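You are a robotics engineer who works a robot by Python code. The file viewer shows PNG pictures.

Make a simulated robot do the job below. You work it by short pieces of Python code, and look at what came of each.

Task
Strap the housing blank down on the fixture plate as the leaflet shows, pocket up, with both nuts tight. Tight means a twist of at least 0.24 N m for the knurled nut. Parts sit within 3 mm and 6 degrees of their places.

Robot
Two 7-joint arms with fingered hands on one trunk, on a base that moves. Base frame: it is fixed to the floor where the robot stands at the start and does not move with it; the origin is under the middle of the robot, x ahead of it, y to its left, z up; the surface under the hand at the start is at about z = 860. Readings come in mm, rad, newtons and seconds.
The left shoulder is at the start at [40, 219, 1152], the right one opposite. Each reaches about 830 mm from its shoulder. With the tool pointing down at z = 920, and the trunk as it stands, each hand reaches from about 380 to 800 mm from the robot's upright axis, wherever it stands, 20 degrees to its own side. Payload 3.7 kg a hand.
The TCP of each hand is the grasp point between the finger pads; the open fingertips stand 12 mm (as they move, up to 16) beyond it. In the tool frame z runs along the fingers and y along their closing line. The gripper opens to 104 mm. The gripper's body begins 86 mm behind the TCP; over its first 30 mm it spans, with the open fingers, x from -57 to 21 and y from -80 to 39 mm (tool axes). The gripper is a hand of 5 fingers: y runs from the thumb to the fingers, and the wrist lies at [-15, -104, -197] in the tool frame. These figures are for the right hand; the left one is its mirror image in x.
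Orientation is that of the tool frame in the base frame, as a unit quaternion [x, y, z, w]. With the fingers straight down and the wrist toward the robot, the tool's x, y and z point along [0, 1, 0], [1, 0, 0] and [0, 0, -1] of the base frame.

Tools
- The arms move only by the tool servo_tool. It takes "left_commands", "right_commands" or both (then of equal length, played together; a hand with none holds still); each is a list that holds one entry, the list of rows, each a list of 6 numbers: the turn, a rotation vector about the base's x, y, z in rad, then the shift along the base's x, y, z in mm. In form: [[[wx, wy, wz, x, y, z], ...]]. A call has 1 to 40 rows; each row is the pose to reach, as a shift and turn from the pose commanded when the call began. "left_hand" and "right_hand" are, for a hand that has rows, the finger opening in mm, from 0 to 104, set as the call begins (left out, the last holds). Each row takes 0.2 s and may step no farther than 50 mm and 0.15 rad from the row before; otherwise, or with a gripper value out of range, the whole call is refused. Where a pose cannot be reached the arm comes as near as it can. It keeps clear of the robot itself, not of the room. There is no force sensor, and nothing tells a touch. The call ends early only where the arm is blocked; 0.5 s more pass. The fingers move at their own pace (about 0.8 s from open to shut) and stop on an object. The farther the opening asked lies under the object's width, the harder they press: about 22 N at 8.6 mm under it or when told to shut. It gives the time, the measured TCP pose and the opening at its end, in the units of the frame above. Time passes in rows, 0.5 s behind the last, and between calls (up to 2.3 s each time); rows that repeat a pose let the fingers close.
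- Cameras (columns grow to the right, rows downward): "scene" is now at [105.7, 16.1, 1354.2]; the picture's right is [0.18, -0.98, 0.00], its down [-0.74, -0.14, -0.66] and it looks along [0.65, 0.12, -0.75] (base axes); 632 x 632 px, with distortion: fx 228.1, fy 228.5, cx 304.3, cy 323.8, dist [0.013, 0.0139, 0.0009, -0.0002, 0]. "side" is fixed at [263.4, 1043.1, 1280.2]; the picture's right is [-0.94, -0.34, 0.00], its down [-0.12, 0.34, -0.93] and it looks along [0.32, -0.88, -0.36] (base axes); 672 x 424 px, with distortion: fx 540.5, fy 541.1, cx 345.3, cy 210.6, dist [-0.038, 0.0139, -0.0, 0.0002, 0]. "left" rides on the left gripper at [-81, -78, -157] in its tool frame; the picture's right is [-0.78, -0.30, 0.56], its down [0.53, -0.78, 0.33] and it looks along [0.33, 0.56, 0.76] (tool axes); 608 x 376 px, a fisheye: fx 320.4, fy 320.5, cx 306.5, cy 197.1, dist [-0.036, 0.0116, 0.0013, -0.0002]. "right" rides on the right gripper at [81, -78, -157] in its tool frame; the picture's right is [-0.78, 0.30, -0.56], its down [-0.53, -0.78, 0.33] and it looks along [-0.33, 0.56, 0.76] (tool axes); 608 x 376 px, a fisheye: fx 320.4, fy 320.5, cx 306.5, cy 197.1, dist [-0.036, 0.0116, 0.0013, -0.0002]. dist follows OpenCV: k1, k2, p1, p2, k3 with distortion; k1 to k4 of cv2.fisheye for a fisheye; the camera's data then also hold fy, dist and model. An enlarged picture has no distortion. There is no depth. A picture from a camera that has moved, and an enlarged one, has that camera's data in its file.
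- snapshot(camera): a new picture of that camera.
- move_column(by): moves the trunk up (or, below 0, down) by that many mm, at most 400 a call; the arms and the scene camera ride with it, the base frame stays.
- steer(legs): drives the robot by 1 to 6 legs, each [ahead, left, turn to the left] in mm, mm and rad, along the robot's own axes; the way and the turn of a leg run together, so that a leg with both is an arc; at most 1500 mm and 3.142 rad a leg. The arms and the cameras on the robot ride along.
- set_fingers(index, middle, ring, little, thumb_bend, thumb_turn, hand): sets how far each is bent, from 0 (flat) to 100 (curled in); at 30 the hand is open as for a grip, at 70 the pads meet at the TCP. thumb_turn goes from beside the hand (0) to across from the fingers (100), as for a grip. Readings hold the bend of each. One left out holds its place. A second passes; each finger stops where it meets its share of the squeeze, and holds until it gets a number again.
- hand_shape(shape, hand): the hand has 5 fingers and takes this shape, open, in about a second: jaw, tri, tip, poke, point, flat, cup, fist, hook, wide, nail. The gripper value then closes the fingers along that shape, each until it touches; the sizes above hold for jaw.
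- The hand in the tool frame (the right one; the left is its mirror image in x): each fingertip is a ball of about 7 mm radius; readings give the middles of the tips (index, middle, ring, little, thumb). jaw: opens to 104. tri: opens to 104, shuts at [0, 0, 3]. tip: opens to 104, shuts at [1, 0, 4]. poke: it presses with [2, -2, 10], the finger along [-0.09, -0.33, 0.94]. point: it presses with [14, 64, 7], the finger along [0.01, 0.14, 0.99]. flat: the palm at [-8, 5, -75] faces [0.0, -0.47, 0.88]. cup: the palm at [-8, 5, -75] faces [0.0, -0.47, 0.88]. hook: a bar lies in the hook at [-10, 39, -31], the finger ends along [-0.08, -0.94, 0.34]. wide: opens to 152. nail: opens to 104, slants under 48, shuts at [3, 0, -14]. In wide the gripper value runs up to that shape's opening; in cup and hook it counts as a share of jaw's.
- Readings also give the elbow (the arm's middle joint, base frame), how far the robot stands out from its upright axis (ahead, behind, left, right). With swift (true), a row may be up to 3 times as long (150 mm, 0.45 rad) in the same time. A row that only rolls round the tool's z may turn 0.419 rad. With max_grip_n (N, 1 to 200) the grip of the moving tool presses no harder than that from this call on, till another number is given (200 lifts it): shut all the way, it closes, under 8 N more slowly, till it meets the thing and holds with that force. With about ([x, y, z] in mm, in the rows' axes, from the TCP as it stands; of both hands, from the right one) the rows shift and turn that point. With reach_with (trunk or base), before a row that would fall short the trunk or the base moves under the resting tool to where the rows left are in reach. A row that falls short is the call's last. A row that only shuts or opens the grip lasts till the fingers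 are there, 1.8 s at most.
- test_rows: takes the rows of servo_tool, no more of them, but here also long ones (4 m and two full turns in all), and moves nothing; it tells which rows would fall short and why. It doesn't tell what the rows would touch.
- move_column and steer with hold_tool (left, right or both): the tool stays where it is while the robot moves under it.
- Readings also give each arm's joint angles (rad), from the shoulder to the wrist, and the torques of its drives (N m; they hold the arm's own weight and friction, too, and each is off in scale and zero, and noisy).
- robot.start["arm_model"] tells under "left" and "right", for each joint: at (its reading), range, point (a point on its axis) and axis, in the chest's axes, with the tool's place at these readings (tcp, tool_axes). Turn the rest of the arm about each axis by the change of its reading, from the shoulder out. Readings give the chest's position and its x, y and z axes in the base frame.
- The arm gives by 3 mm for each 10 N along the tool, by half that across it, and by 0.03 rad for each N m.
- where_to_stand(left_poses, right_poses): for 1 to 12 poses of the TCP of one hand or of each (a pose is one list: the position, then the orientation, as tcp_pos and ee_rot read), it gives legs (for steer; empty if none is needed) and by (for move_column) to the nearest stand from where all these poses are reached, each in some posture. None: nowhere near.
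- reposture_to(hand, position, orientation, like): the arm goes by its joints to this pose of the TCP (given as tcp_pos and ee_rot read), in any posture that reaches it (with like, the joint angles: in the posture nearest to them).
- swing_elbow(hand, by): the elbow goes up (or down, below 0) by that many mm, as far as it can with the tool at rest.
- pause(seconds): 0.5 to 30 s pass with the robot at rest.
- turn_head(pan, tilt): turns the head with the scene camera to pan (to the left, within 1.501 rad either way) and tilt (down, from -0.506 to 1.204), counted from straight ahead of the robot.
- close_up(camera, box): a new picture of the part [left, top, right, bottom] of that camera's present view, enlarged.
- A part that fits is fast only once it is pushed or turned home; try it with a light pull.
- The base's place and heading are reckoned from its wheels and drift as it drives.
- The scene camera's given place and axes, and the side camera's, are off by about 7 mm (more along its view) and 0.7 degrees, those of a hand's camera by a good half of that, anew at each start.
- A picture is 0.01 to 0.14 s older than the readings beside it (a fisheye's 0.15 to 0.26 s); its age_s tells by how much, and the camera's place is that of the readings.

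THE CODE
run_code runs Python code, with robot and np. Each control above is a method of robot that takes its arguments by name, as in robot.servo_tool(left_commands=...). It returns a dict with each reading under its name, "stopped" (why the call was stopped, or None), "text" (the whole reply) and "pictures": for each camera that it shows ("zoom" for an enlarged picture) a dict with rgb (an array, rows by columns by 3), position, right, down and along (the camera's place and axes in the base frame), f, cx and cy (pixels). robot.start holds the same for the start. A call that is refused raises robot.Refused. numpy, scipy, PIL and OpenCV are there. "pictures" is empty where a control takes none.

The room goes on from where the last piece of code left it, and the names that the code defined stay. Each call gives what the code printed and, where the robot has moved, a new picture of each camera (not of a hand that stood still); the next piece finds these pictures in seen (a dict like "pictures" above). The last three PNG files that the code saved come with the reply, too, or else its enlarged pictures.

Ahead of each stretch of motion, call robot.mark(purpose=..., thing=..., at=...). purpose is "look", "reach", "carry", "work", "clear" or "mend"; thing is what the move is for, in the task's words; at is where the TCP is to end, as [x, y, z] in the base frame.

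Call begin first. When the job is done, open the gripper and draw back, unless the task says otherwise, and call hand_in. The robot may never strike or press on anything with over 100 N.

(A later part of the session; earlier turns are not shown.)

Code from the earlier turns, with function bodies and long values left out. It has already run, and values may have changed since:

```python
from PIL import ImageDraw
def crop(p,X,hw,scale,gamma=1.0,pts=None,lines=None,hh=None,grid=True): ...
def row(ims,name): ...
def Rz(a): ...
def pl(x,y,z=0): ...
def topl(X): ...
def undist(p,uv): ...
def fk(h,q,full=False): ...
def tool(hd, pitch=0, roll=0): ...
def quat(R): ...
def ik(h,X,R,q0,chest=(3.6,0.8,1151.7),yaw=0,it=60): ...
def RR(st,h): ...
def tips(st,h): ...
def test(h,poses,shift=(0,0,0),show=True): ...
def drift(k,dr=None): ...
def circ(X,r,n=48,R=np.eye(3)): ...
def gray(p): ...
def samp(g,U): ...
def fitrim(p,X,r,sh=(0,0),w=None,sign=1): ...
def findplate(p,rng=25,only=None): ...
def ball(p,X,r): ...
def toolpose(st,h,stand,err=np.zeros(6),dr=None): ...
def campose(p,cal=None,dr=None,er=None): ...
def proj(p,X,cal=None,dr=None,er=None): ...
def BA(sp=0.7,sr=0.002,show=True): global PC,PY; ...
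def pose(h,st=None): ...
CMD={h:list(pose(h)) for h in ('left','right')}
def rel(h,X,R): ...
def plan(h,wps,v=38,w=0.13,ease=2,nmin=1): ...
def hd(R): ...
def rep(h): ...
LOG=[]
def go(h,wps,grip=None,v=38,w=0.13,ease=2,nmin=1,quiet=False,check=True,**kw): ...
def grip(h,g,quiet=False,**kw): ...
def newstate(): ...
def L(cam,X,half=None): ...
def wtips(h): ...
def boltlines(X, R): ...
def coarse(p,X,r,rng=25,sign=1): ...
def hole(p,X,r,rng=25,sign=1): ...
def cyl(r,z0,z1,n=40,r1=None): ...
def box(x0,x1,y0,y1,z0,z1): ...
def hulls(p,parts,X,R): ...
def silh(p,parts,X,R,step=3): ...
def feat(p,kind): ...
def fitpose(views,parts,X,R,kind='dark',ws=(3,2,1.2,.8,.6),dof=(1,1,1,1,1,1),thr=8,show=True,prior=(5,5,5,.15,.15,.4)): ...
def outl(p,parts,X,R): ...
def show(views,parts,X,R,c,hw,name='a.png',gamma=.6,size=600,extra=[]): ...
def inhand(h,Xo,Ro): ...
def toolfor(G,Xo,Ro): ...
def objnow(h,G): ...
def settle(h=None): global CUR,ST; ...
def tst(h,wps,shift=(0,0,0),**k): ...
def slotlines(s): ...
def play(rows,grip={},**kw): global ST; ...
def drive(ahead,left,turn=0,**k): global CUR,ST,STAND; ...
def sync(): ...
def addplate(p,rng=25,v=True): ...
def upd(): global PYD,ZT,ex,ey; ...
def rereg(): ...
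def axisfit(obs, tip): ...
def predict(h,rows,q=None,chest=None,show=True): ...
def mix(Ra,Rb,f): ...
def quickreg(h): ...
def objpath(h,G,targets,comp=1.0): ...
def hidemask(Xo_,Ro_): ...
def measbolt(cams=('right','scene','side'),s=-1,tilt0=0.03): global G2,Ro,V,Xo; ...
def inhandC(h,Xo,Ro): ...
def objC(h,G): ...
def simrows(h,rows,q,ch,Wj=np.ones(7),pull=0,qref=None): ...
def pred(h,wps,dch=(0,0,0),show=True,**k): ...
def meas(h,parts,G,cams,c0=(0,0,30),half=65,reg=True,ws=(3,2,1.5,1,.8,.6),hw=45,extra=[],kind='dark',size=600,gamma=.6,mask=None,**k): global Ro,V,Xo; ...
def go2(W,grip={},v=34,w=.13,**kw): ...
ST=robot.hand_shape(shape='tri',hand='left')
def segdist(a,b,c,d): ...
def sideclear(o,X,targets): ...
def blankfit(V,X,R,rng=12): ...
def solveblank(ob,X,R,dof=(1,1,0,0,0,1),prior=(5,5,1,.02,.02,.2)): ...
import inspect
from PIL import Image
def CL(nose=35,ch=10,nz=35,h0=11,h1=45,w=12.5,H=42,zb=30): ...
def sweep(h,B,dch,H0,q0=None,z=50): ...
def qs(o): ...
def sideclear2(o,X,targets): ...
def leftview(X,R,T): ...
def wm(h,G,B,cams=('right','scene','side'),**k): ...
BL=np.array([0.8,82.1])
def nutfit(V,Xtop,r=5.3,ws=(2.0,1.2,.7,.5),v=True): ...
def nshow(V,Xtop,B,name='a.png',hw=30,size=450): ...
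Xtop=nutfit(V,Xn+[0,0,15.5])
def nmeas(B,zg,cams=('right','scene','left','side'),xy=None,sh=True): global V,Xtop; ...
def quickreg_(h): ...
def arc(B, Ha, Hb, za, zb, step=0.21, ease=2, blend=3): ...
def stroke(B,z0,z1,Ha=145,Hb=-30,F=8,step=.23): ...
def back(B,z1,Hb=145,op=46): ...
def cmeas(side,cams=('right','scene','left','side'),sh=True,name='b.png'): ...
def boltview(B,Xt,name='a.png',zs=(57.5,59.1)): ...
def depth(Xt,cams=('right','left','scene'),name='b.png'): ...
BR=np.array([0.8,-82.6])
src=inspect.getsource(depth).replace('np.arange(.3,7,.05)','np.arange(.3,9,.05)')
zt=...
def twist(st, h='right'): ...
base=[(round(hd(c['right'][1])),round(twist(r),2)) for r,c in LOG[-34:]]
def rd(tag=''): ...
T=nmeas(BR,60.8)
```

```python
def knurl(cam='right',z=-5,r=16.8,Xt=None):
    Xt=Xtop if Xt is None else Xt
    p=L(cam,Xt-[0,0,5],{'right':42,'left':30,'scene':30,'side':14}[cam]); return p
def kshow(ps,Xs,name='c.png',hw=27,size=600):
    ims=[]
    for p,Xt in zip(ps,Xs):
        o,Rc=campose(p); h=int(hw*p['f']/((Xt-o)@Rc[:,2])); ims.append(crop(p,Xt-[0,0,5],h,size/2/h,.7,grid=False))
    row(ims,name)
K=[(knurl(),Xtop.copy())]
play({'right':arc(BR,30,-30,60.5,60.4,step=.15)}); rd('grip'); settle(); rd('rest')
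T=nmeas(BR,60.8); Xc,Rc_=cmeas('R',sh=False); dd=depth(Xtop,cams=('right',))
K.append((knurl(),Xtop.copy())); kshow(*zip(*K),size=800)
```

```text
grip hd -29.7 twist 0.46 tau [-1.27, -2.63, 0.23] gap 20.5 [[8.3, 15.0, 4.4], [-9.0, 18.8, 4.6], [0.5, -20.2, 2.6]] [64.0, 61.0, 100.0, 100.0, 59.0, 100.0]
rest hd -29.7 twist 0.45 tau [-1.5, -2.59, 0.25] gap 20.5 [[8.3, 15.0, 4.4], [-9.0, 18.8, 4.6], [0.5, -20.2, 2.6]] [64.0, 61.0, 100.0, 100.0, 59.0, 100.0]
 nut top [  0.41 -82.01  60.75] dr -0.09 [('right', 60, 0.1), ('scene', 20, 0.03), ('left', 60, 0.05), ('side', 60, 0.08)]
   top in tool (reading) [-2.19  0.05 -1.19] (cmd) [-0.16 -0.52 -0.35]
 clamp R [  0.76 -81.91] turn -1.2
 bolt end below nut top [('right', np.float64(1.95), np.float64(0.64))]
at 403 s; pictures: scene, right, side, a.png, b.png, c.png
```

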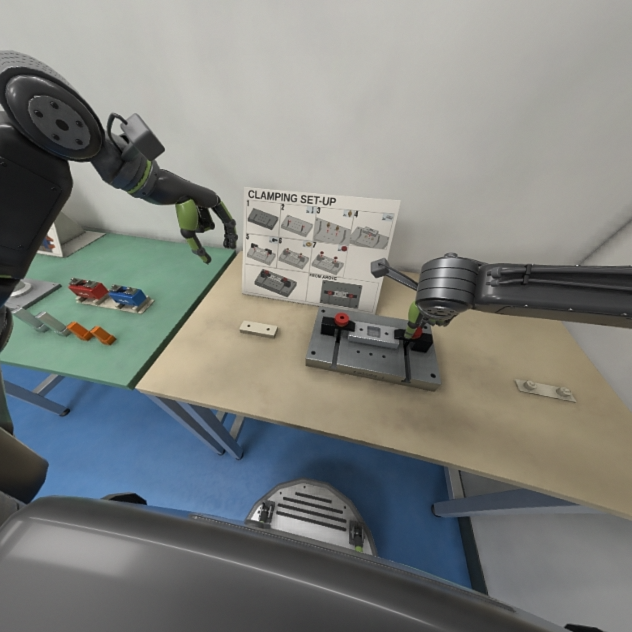

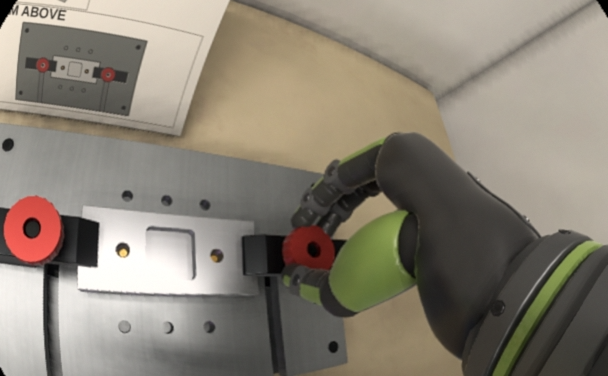

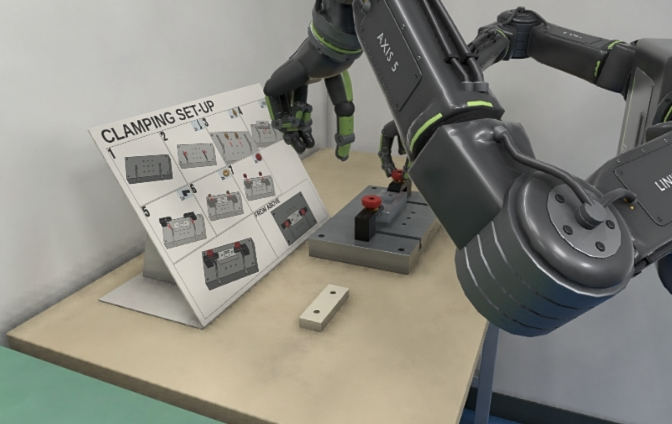

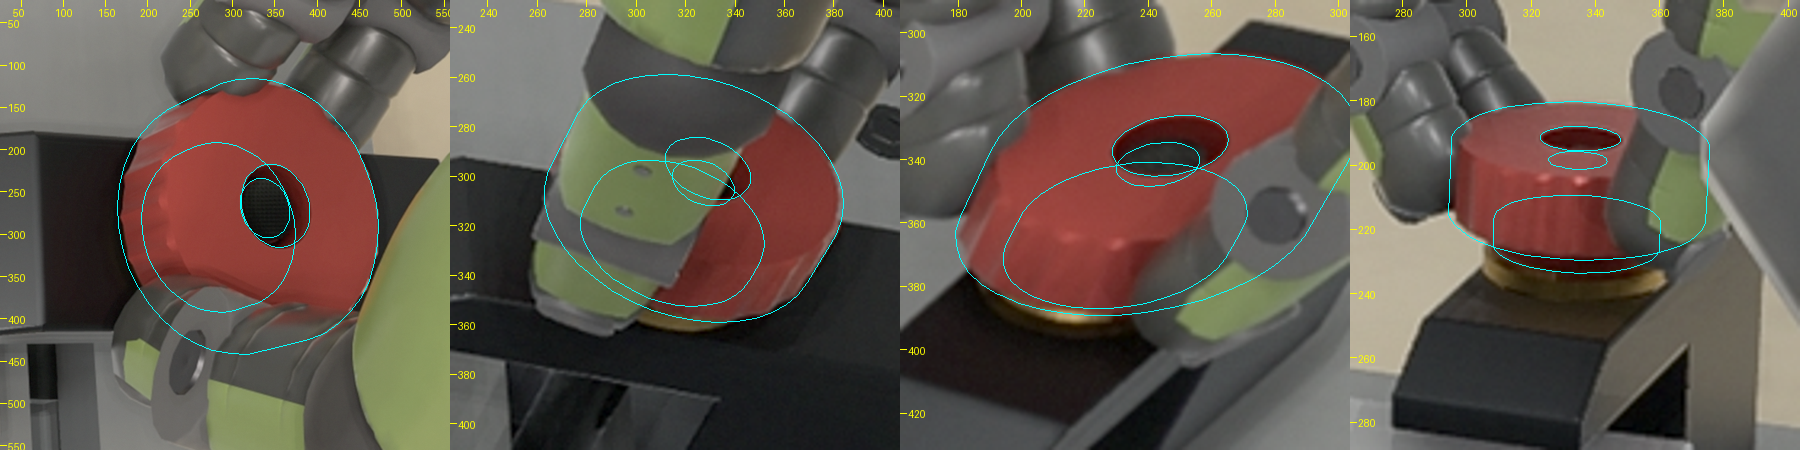

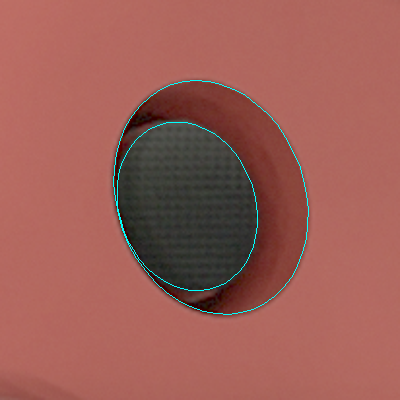

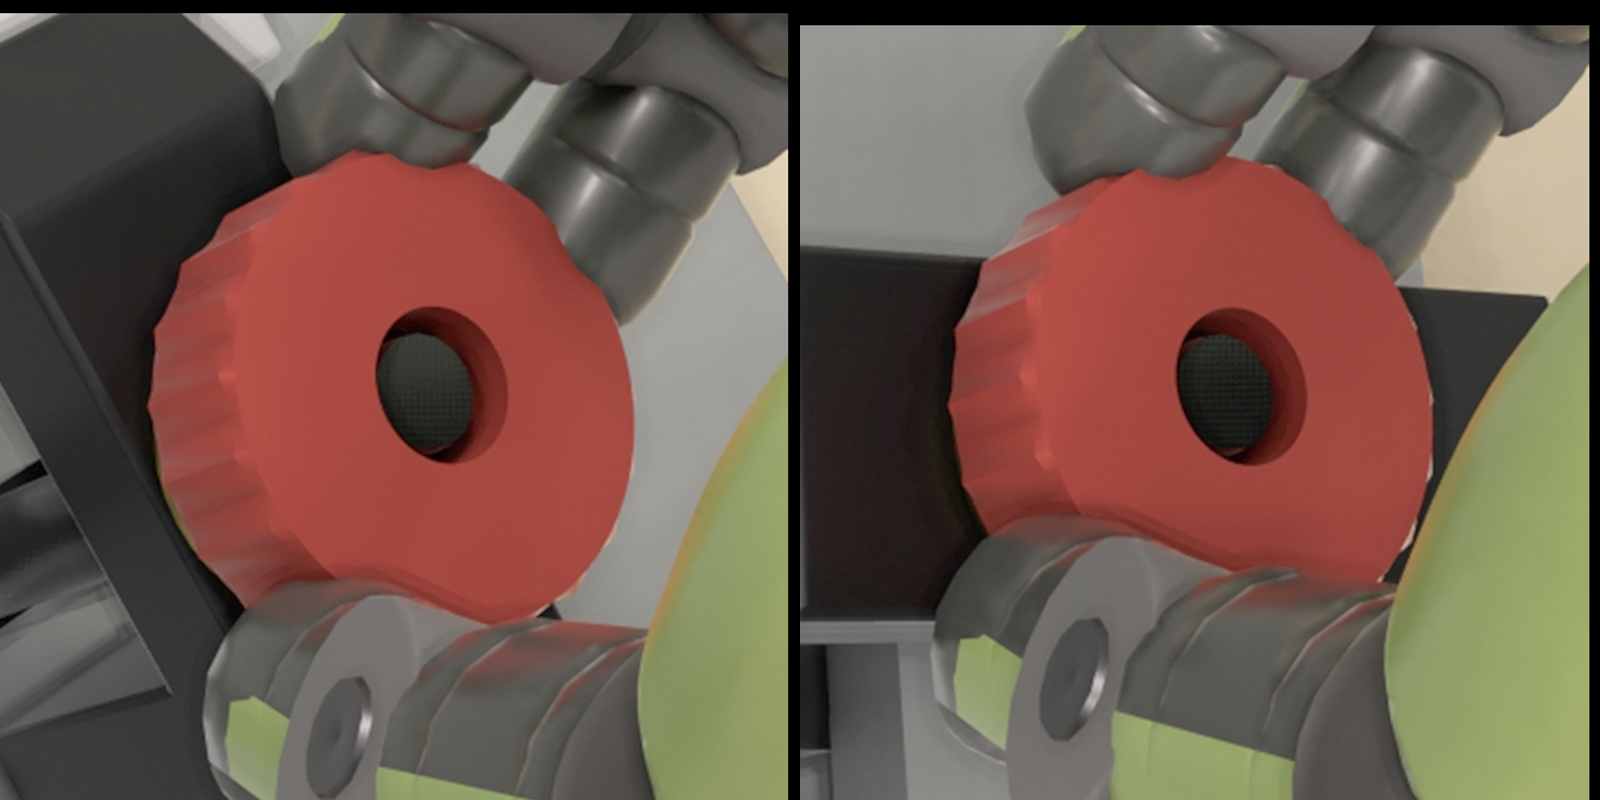

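```python
s=robot.snapshot(camera='side'); print([k for k in s if k!='pictures'][:40]); print(s['text'][:300])
S=[robot.snapshot(camera='side') for i in range(4)]
print([a.get('right_joint torques') for a in S])
```

```text
['stopped', 'text', 'taken']
taken
[None, None, None, None]
at 403 s; pictures: none, as the robot has not moved
```

```python
def sample(n):
    global ST
    out=[]
    for i in range(n): ST=robot.pause(seconds=0.5); out.append(ST)
    return out
SG=[ST]+sample(7)
TG=np.array([a['right_joint torques'] for a in SG]); print(TG.mean(0).round(3),TG.std(0,ddof=1).round(3)); print([round(twist(a),2) for a in SG])
# earlier readings at the same pose with the nut running free
SB=[r for r,c in LOG if abs(hd(c['right'][1])+30)<1 and abs(c['right'][0][1]-48)<5][:-1]
TB=np.array([a['right_joint torques'] for a in SB]); print(len(SB),TB.mean(0).round(3),TB.std(0,ddof=1).round(3)); print(np.mean([twist(a) for a in SB]))
def wrench(dT,q,off,sig):
    x,Q,pts,axs=fk('right',np.array(q),True); c=x+Q@off
    J=np.c_[np.cross(axs,(c-pts)/1000)@Q,axs@Q]   # tool-frame force and moment that the hand puts on the nut
    pr=np.array([30,30,30,.1,.1,3.]); A=np.r_[J/sig[:,None],np.diag(1/pr)]; b=np.r_[dT/sig,np.zeros(6)]
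    w=np.linalg.lstsq(A,b,rcond=None)[0]; return w,np.sqrt(np.diag(np.linalg.inv(A.T@A))),J
sig=np.sqrt(TG.var(0,ddof=1)/len(TG)+TB.var(0,ddof=1)/len(TB)+(0.05*(TG.mean(0)-TB.mean(0)))**2)
w,e,J=wrench(TG.mean(0)-TB.mean(0),ST['right_joint angles'],np.array([-3.6,-.5,3.5]),sig); print(w.round(2),e.round(2)); print(J.round(3))
```

```text
[13.89  0.89  3.3  -1.48 -1.5  -2.69  0.2 ] [0.2  0.27 0.14 0.22 0.1  0.1  0.05]
[np.float64(0.45), np.float64(0.5), np.float64(0.37), np.float64(0.42), np.float64(0.33), np.float64(0.34), np.float64(0.41), np.float64(0.35)]
8 [12.29 -0.78  3.56 -0.93 -1.11 -0.61  0.22] [0.57 0.27 0.31 0.29 0.15 0.24 0.06]
0.17875837010096474
[-5.44  0.57 -4.49 -0.27 -0.12  0.26] [0.47 0.38 0.44 0.08 0.09 0.06]
[[ 0.1   0.17 -0.43 -0.87  0.5  -0.01]
 [-0.3   0.23 -0.01  0.12  0.21  0.97]
 [ 0.26 -0.02 -0.31 -0.16  0.97 -0.19]
 [-0.   -0.33  0.06  0.17 -0.16 -0.97]
 [-0.08 -0.19  0.1   0.94 -0.28  0.21]
 [ 0.21 -0.08  0.03  0.35  0.75 -0.56]
 [ 0.04  0.01 -0.01 -0.    0.6   0.8 ]]
at 406 s; pictures: scene, side
```

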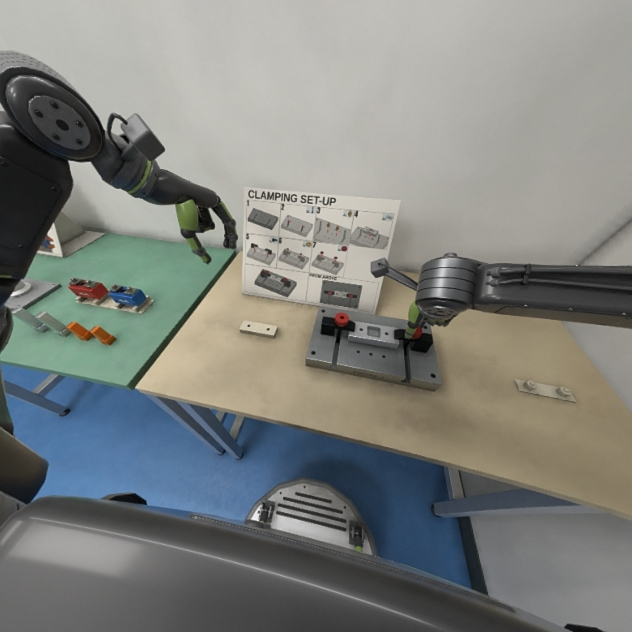

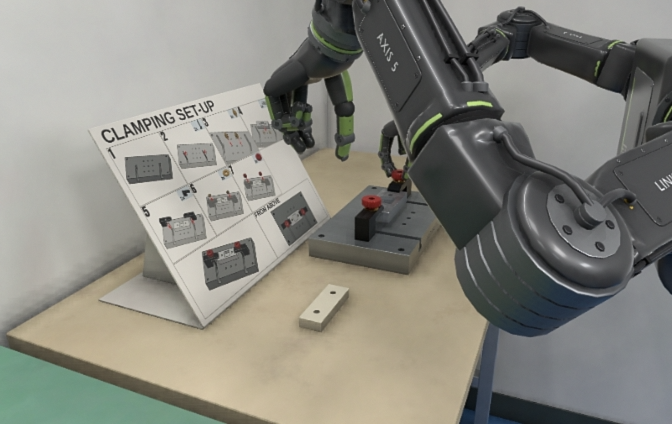

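```python
def unroll(p,Xt,span=62):
    o,_=campose(p); a0=np.degrees(np.arctan2(*(o-Xt)[1::-1])); A=a0+np.arange(-span,span+.01,.25); Z=np.arange(1,-13,-.1)
    a=np.radians(A); Q=Xt+np.stack([16.6*np.cos(a)[None]+0*Z[:,None],16.6*np.sin(a)[None]+0*Z[:,None],Z[:,None]+0*a[None]],-1)
    U=proj(p,Q); im=np.stack([samp(p['rgb'][...,c].astype(float),U) for c in range(3)],-1); return A,Z,im
def phase(p,Xt,N=20):
    A,Z,im=unroll(p,Xt); band=im[(Z<-3)&(Z>-9)].mean(0); red=(band[:,0]-band[:,1])/(band[:,0]+band[:,1]+10)
    from scipy.ndimage import gaussian_filter1d as g1, minimum_filter1d as m1
    ok=m1((g1(red,6)>.2)*1.,25); ok=g1(ok,10); s=np.log(band[:,0]+band[:,1]+10); s=s-g1(s,36); 
    c=(s*ok*np.exp(1j*N*np.radians(A))).sum()/max(ok.sum(),1); return np.degrees(np.angle(c))/N,abs(c),ok.sum()/4
def kn(Xt,cams=('right','left','side','scene'),name='c.png'):
    ps=[L(c,Xt-[0,0,5],{'right':42,'left':30,'scene':30,'side':20}[c]) for c in cams]
    ims=[]
    for p in ps:
        if p['cam']=='right':
            Xp=nutfit([p],Xt,v=False); o,_=campose(p); dv=Xp-o; X_=o+dv*(Xt[2]-o[2])/dv[2]
        else: X_=Xt
        print('  ',p['cam'],['%.1f %.3f %d'%phase(p,X_,N) for N in (20,)],end='')
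        A,Z,im=unroll(p,X_); ims.append(Image.fromarray(np.clip(255*(im/255)**.7,0,255).astype(np.uint8)).resize((900,200)))
    print(); o=Image.new('RGB',(900,200*len(ims)))
    for i,m in enumerate(ims): o.paste(m,(0,200*i))
    o.save(name); return ps
ps=kn(Xtop)
for p in ps: print(p['cam'],[(N,round(phase(p,Xtop,N)[1],3)) for N in (16,18,20,22,24)])
for p,X_ in K:
    Xp=nutfit([p],X_,v=False); o,_=campose(p); dv=Xp-o; print(phase(p,o+dv*(X_[2]-o[2])/dv[2]))
```

```text
right ['-2.9 0.021 69']   left ['-3.5 0.017 75']   side ['-1.5 0.028 77']   scene ['-0.8 0.030 48']
right [(16, np.float64(0.027)), (18, np.float64(0.032)), (20, np.float64(0.021)), (22, np.float64(0.005)), (24, np.float64(0.004))]
left [(16, np.float64(0.016)), (18, np.float64(0.023)), (20, np.float64(0.017)), (22, np.float64(0.011)), (24, np.float64(0.014))]
side [(16, np.float64(0.015)), (18, np.float64(0.015)), (20, np.float64(0.028)), (22, np.float64(0.013)), (24, np.float64(0.009))]
scene [(16, np.float64(0.012)), (18, np.float64(0.024)), (20, np.float64(0.03)), (22, np.float64(0.025)), (24, np.float64(0.01))]
(np.float64(1.5431558526446123), np.float64(0.014101503105124055), np.float64(92.25))
(np.float64(-3.481934515827813), np.float64(0.023226369230708865), np.float64(68.5))
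at 406 s; pictures: c.png
```

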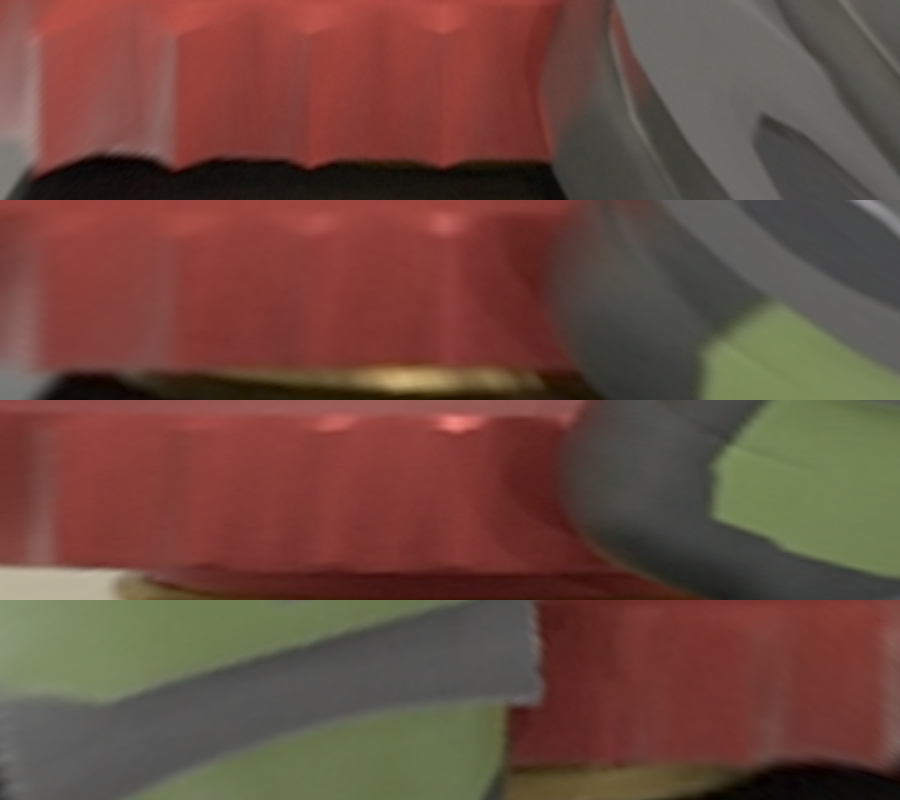

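```python
def kn2(Xt,tag,cams=('right','left','side')):
    ims=[]
    for c in cams:
        p=L(c,Xt-[0,0,5],{'right':42,'left':30,'scene':30,'side':20}[c])
        Xp=nutfit([p],Xt,v=False); o,_=campose(p); dv=Xp-o; X_=o+dv*(Xt[2]-o[2])/dv[2] if c=='right' else Xt
        A,Z,im=unroll(p,X_,45); im=im[:, :]; band=im[(Z<-.2)&(Z>-1.5)].mean(0); red=(band[:,0]-band[:,1])/(band[:,0]+band[:,1]+10)
        from scipy.ndimage import gaussian_filter1d as g1, minimum_filter1d as m1
        ok=g1(m1((g1(red,6)>.17)*1.,25),8); s=np.log(band.sum(1)+10); s=s-g1(s,30); cc=(s*ok*np.exp(20j*np.radians(A))).sum()/max(ok.sum(),1)
        print('  %s crest at %.1f (%.3f)'%(c,np.degrees(np.angle(cc))/20%18,abs(cc)),end='')
        m=Image.fromarray(np.clip(255*(im/255)**.7,0,255).astype(np.uint8)).resize((560,150)); d=ImageDraw.Draw(m)
        for a in np.arange(np.ceil(A[0]/18)*18,A[-1],18): x=(a-A[0])/(A[-1]-A[0])*560; d.line([x,25,x,45],fill=(0,255,255))
        d.text((3,135),tag+' '+c,fill=(255,255,0)); ims.append(m)
    print(); KN.append(ims); o=Image.new('RGB',(1690,152*len(KN[-6:])))
    for j,r_ in enumerate(KN[-6:]):
        for i,m in enumerate(r_): o.paste(m,(565*i,152*j))
    o.save('c.png')
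KN=[]; kn2(Xtop,'-30')
def loadrd(n=3):
    S=[ST]+sample(n); T_=np.array([a['right_joint torques'] for a in S]); tw=[twist(a) for a in S]
    print('hd %.1f'%hd(pose('right')[1]),'twist %.2f +- %.2f'%(np.mean(tw),.06/np.sqrt(len(tw))),'tau',T_.mean(0).round(2),'gap',ST['right_finger_gap'],[ST['right_fingertips'][i] for i in (0,1,4)]); return S
tst('right',[(CMD['right'][0],tool(-60))])
gN=np.array([.8,0.,0.])
play({'right':arc(BR,-30,-42,60.4,60.2,step=.12,ease=1,blend=2)}); S1=loadrd(); CUR=newstate()
T=nmeas(BR,60.8); Xc,Rc_=cmeas('R',sh=False); kn2(Xtop,'-42')
```

```text
right crest at 15.3 (0.033)  left crest at 14.5 (0.069)  side crest at 15.7 (0.079)
7 every row is in reach
hd -41.2 twist 0.56 +- 0.03 tau [14.13  2.47  2.61 -0.82 -0.63 -4.28  0.14] gap 21.0 [[8.3, 15.0, 4.4], [-9.2, 20.4, 4.0], [0.6, -19.8, 2.7]]
 nut top [  0.33 -82.15  60.78] dr -0.06 [('right', 60, 0.1), ('scene', 40, 0.03), ('left', 44, 0.05), ('side', 41, 0.1)]
   top in tool (reading) [-3.76 -1.15 -0.63] (cmd) [ 0.84 -0.65 -0.58]
 clamp R [  0.62 -81.81] turn -1.2
  right crest at 8.0 (0.053)  left crest at 6.3 (0.074)  side crest at 7.9 (0.081)
at 409 s; pictures: scene, right, side, a.png, c.png
```

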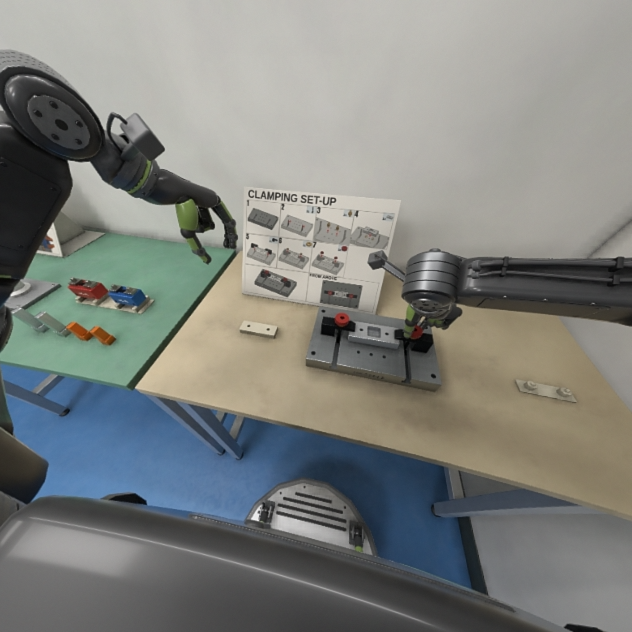

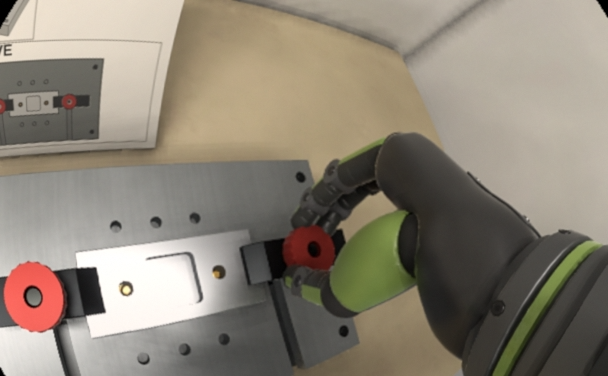

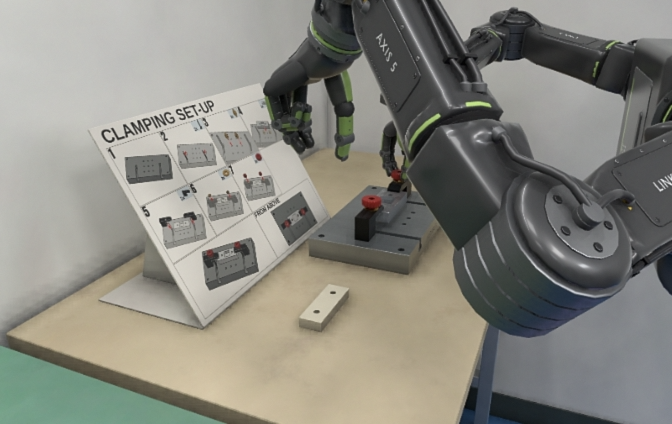

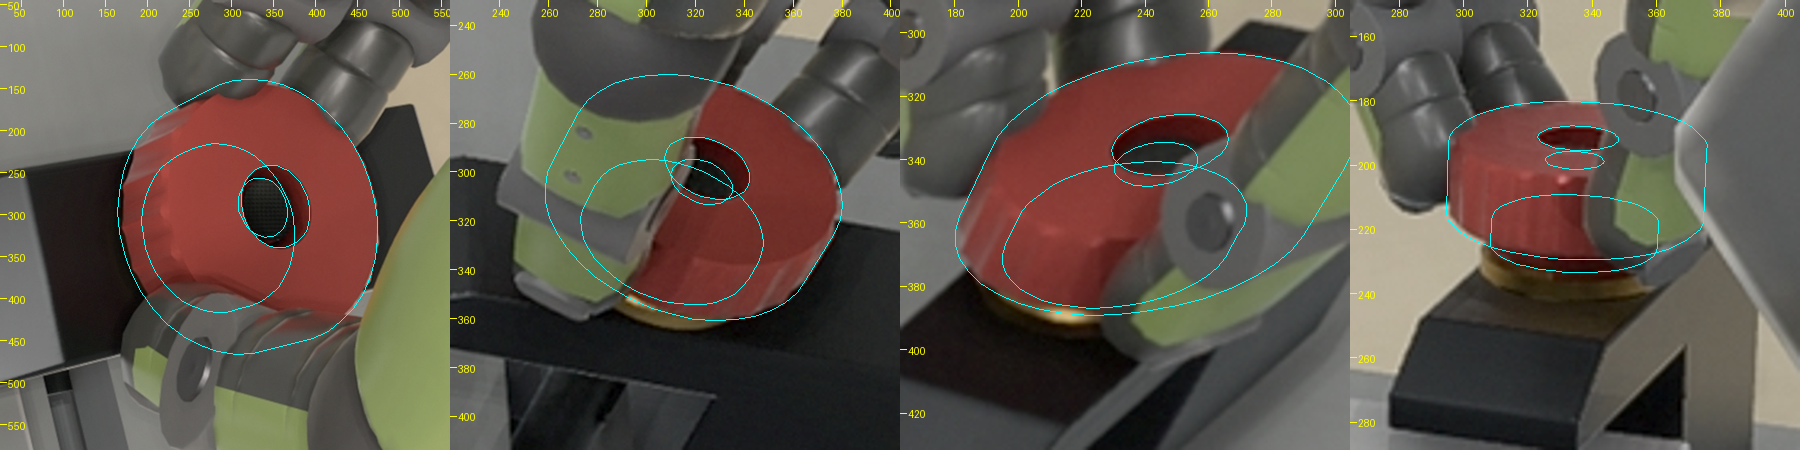

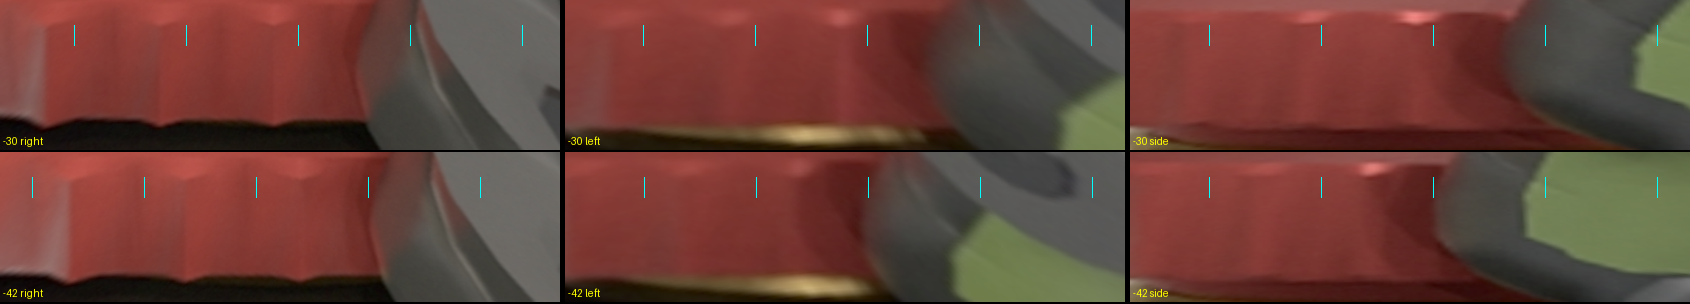

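```python
play({'right':arc(BR,-42,-54,60.2,60.2,step=.12,ease=1,blend=2)}); S2=loadrd(); CUR=newstate()
T=nmeas(BR,60.8); Xc,Rc_=cmeas('R',sh=False); kn2(Xtop,'-54')
```

```text
hd -53.3 twist 0.64 +- 0.03 tau [13.6   1.08  2.66  0.05  0.41 -3.62  0.21] gap 21.0 [[8.3, 15.0, 4.4], [-9.2, 20.4, 4.0], [-0.8, -19.9, 3.6]]
 nut top [  0.32 -82.14  60.72] dr -0.03 [('right', 60, 0.05), ('scene', 60, 0.05), ('left', 21, 0.06), ('side', 23, 0.08)]
   top in tool (reading) [-4.55 -0.34 -1.77] (cmd) [ 0.71 -0.66 -0.52]
 clamp R [  0.56 -81.84] turn -1.2
  right crest at 15.3 (0.062)  left crest at 11.9 (0.076)  side crest at 13.6 (0.040)
at 411 s; pictures: scene, right, side, a.png, c.png
```

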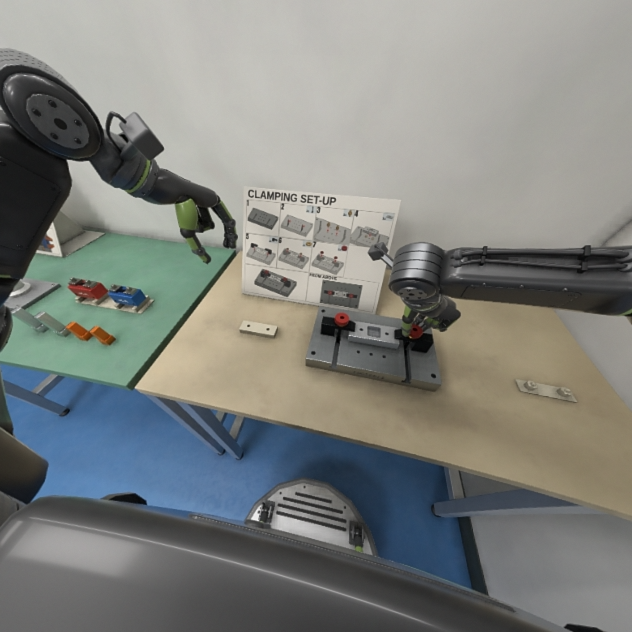

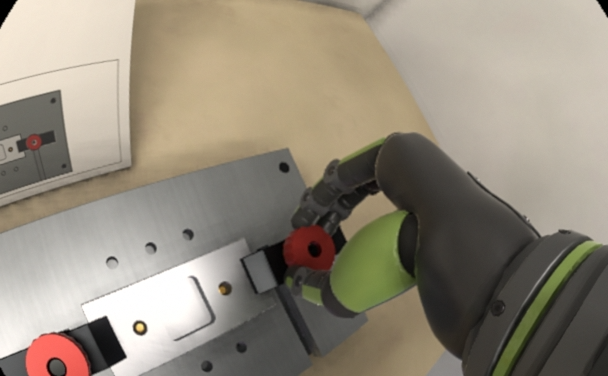

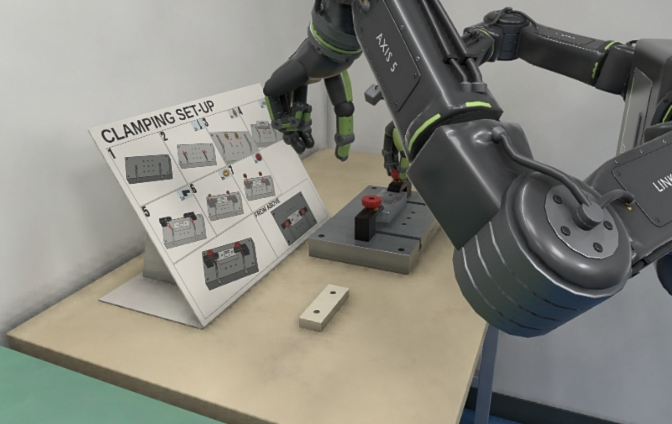

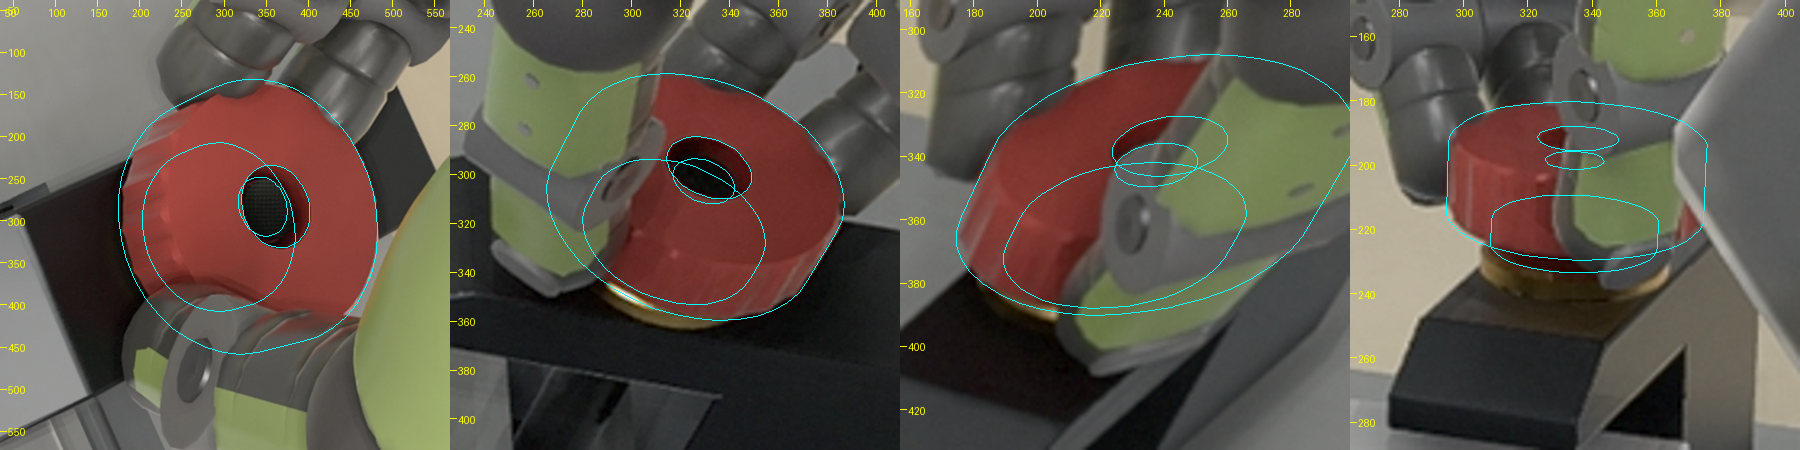

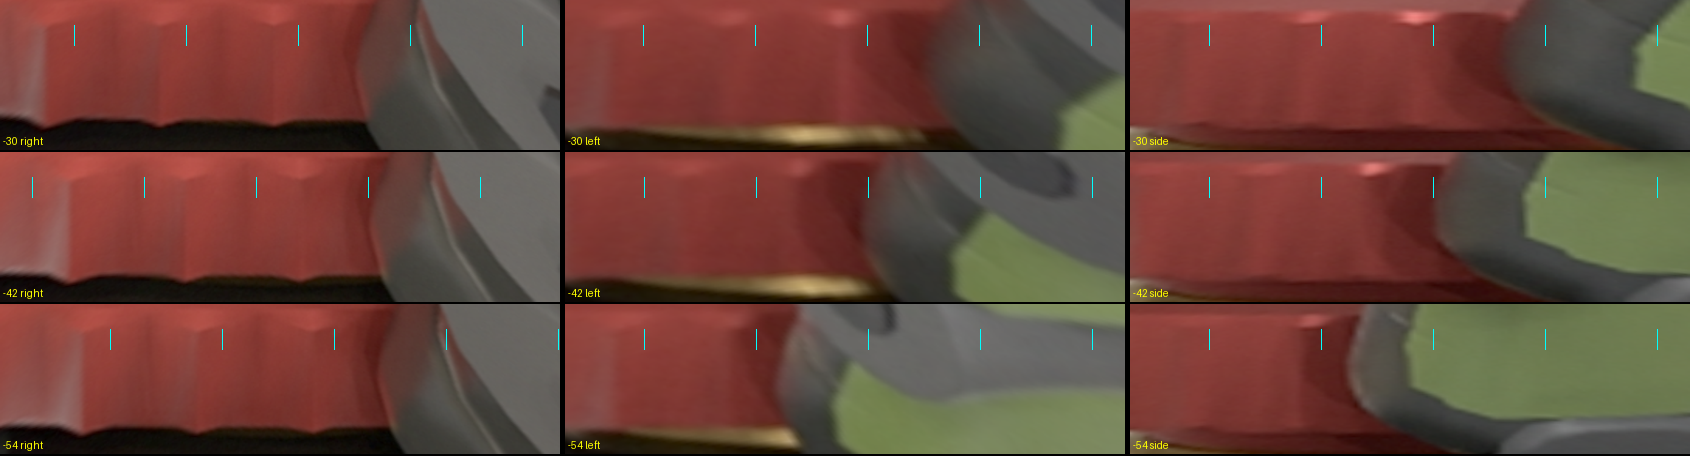

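```python
tst('right',[(CMD['right'][0],tool(-70))]); print(ST['right_joint angles'],ST['right_elbow'])
play({'right':arc(BR,-54,-69,60.2,60.2,step=.12,ease=1,blend=2)}); S3=loadrd(); CUR=newstate()
T=nmeas(BR,60.8,sh=False); kn2(Xtop,'-69',cams=('right','scene','left'))
robot.mark(purpose='clear',thing='second knurled nut',at=(CMD['right'][0]+[0,0,28]).tolist())
grip('right',48,quiet=True); S4=loadrd(); CUR=newstate()
T=nmeas(BR,60.8); Xc,Rc_=cmeas('R',sh=False); kn2(Xtop,'open',cams=('right','scene','left')); depth(Xtop,cams=('right',))
```

```text
5 every row is in reach
[1.805, 0.546, -1.836, 1.916, 1.213, -1.785, 2.26] [352.4, -148.5, 1209.3]
hd -68.3 twist 0.69 +- 0.03 tau [13.32  0.48  2.32  0.48  1.42 -3.07  0.23] gap 21.2 [[9.6, 14.8, 3.4], [-7.7, 19.5, 4.3], [-0.8, -19.9, 3.6]]
 nut top [  0.16 -81.86  60.83] dr -0.01 [('right', 59, 0.04), ('scene', 60, 0.05)]
   top in tool (reading) [-4.73 -0.51 -1.51] (cmd) [ 0.51 -0.94 -0.63]
  right crest at 1.1 (0.082)  scene crest at 3.3 (0.047)  left crest at 17.4 (0.052)
hd -69.0 twist 0.11 +- 0.03 tau [13.84 -0.38  3.42 -0.83 -0.69 -1.05  0.17] gap 48.4 [[9.0, 30.3, 4.1], [-8.6, 31.4, 3.7], [0.0, -31.5, 2.7]]
 nut top [  0.36 -81.54  60.86] dr 0.00 [('right', 58, 0.04), ('scene', 60, 0.04)]
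   top in tool (reading) [-0.66 -0.18 -3.09] (cmd) [ 0.82 -1.15 -0.66]
 clamp R [  0.65 -81.75] turn -1.0
  right crest at 2.0 (0.048)  scene crest at 3.1 (0.040)  left crest at 15.1 (0.029)
 bolt end below nut top [('right', np.float64(1.75), np.float64(0.68))]
at 417 s; pictures: scene, right, side, a.png, c.png, b.png
```

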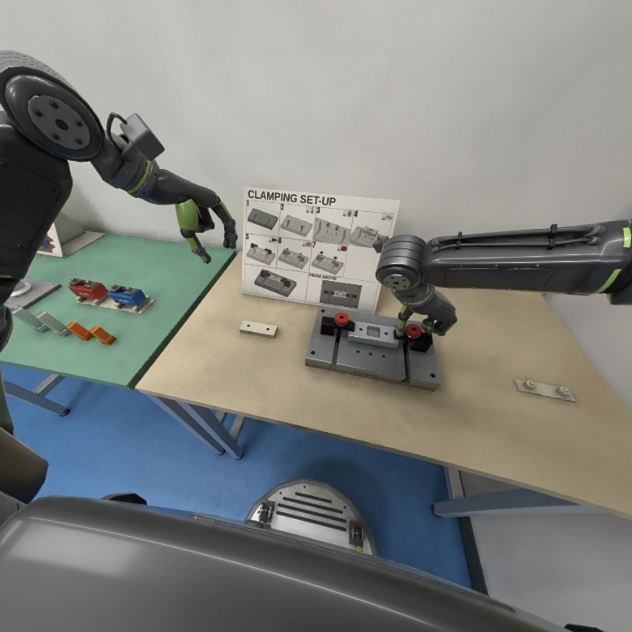

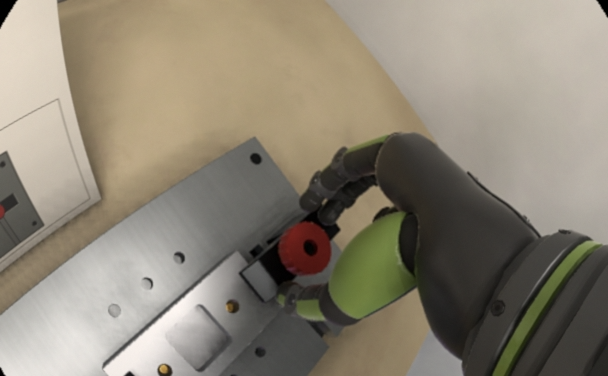

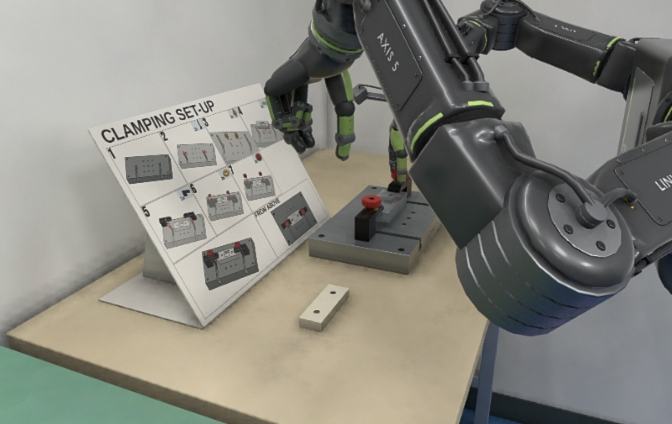

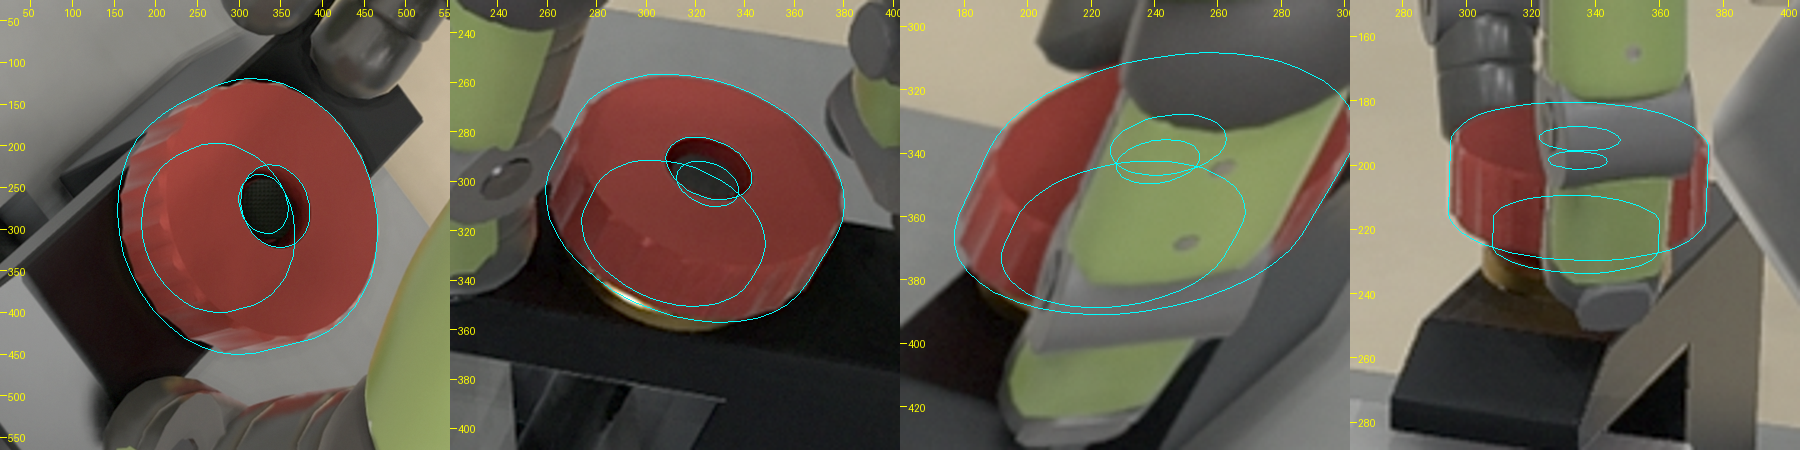

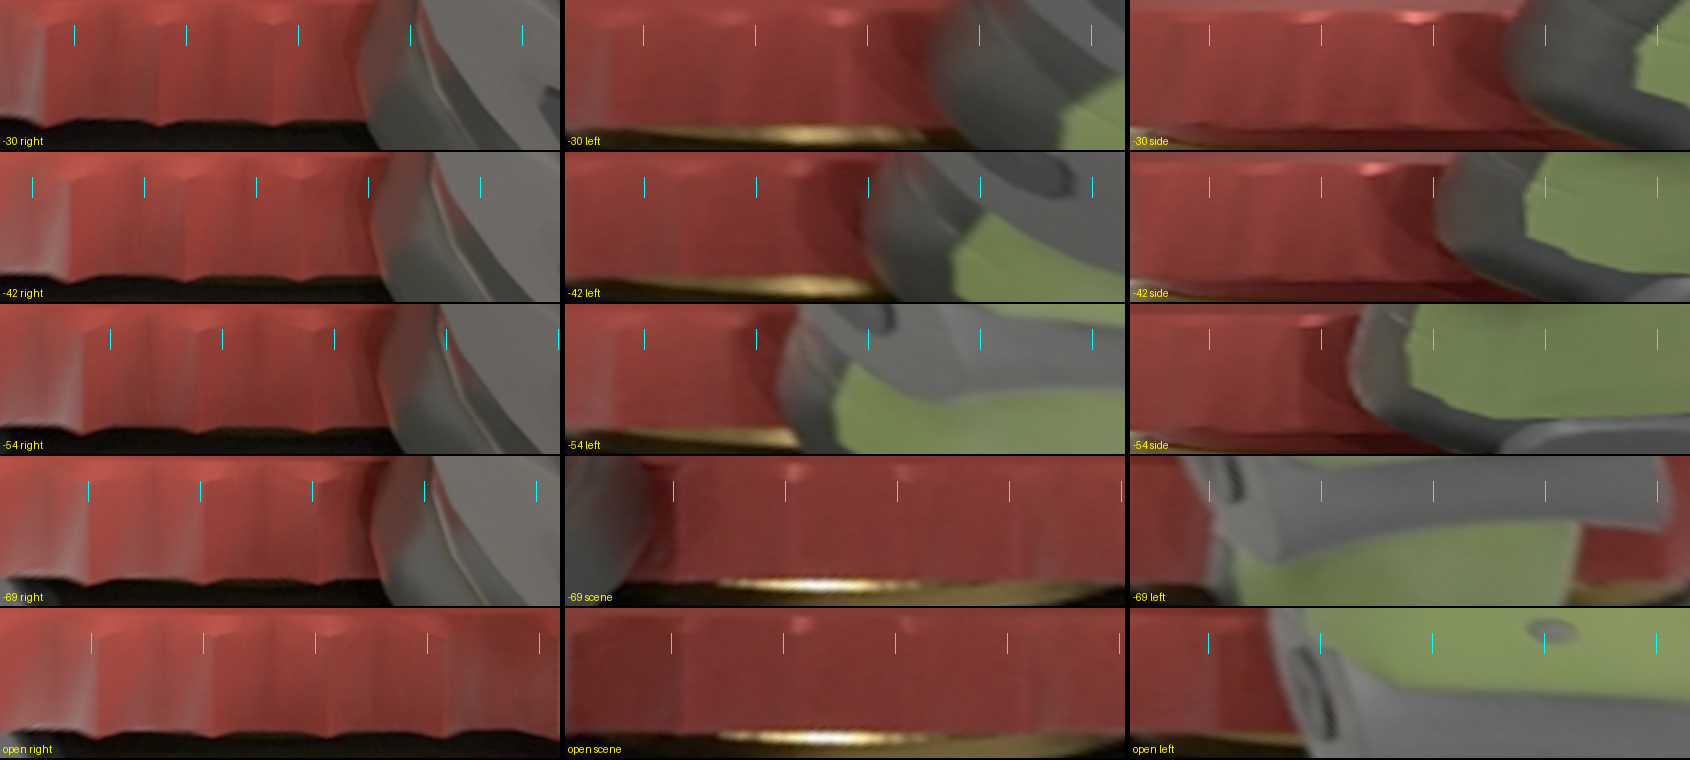

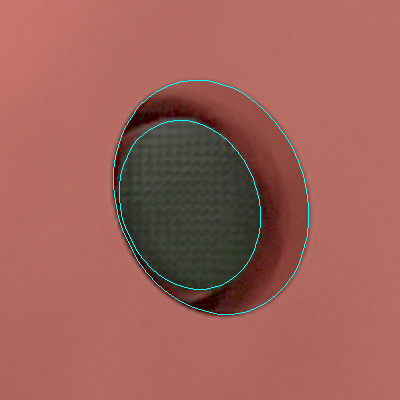

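```python
V=[L(c,pl(*BL,55),{'right':45,'left':40}.get(c,45)) for c in ('scene','left','side')]
XL=nutfit(V,pl(*BL,60.7)); BLn=topl(XL)[:2]; cmeas('L',cams=('scene','left','side'),sh=False); depth(XL,cams=('left','scene'))
gN=np.array([-.3,.1,0.]); BL=np.array([.6,81.9])
X0=CMD['right'][0]; R1_=tool(95); Xt=pl(*BL,60.4)-R1_@gN
wr=[(X0+[0,0,26],tool(-55)),((X0+Xt)/2+[0,0,38],tool(20)),(Xt+[0,0,26],tool(85)),(Xt,R1_)]
o=pred('right',wr); print(qs(o))
robot.mark(purpose='reach',thing='first knurled nut',at=Xt.tolist())
go('right',wr,grip=52,w=.145); S5=loadrd(1); CUR=newstate()
T=nmeas(BL,60.7); KN=[]; kn2(Xtop,'start',cams=('right','scene','left')); depth(Xtop)
```

```text
nut top [ 0.35 81.48 60.7 ] dr -0.08 [('scene', 60, 0.02), ('left', 60, 0.03), ('side', 60, 0.04)]
 clamp L [ 0.98 82.48] turn 0.5
 bolt end below nut top [('left', np.float64(2.2), np.float64(0.53)), ('scene', np.float64(2.1), np.float64(0.37))]
 elbow min y -189, max y -126, min z 1161 at [ 370. -126. 1161.] end q [ 1.61  0.45 -1.62  1.45  2.05 -1.05 -0.78] end elbow [ 370. -126. 1161.] max e 0.1
(array([ 1.61,  0.45, -1.95,  1.45,  1.16, -1.78, -0.78]), array([ 1.99,  0.68, -1.62,  2.06,  2.05, -0.82,  2.45]))
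right t 421.6 tcp [521.47 211.6  955.1 ] err [ 0.31 -0.8  -1.43] rot err deg [0.22 0.12 0.28] hd 95.3 gap 51.5 
   q [1.607, 0.464, -1.62, 1.468, 2.047, -1.044, -0.785] elbow [371.0, -123.0, 1161.3] chestz 1151.5 
   tips [[9.6, 33.2, 4.9], [-9.2, 33.1, 3.7], [-25.8, -6.9, -55.5], [-36.0, -7.8, -63.0], [0.2, -34.8, 3.5]] tau [15.43, 0.31, 4.57, 0.85, 0.62, 0.47, 0.22]
hd 95.1 twist 0.22 +- 0.04 tau [15.58  0.01  4.56  0.68  0.62  0.48  0.26] gap 51.5 [[9.6, 33.2, 4.9], [-9.2, 33.1, 3.7], [0.2, -34.8, 3.5]]
 nut top [ 0.26 81.54 60.86] dr -0.07 [('right', 58, 0.17), ('scene', 60, 0.08)]
   top in tool (reading) [ 0.5   0.73 -1.69] (cmd) [ 0.08 -0.22 -0.46]
  right crest at 14.9 (0.024)  scene crest at 15.7 (0.026)  left crest at 1.4 (0.032)
 bolt end below nut top [('right', np.float64(1.95), np.float64(0.6)), ('left', np.float64(3.6), np.float64(0.0)), ('scene', np.float64(2.35), np.float64(0.38))]
at 422 s; pictures: scene, right, side, a.png, c.png, b.png
```

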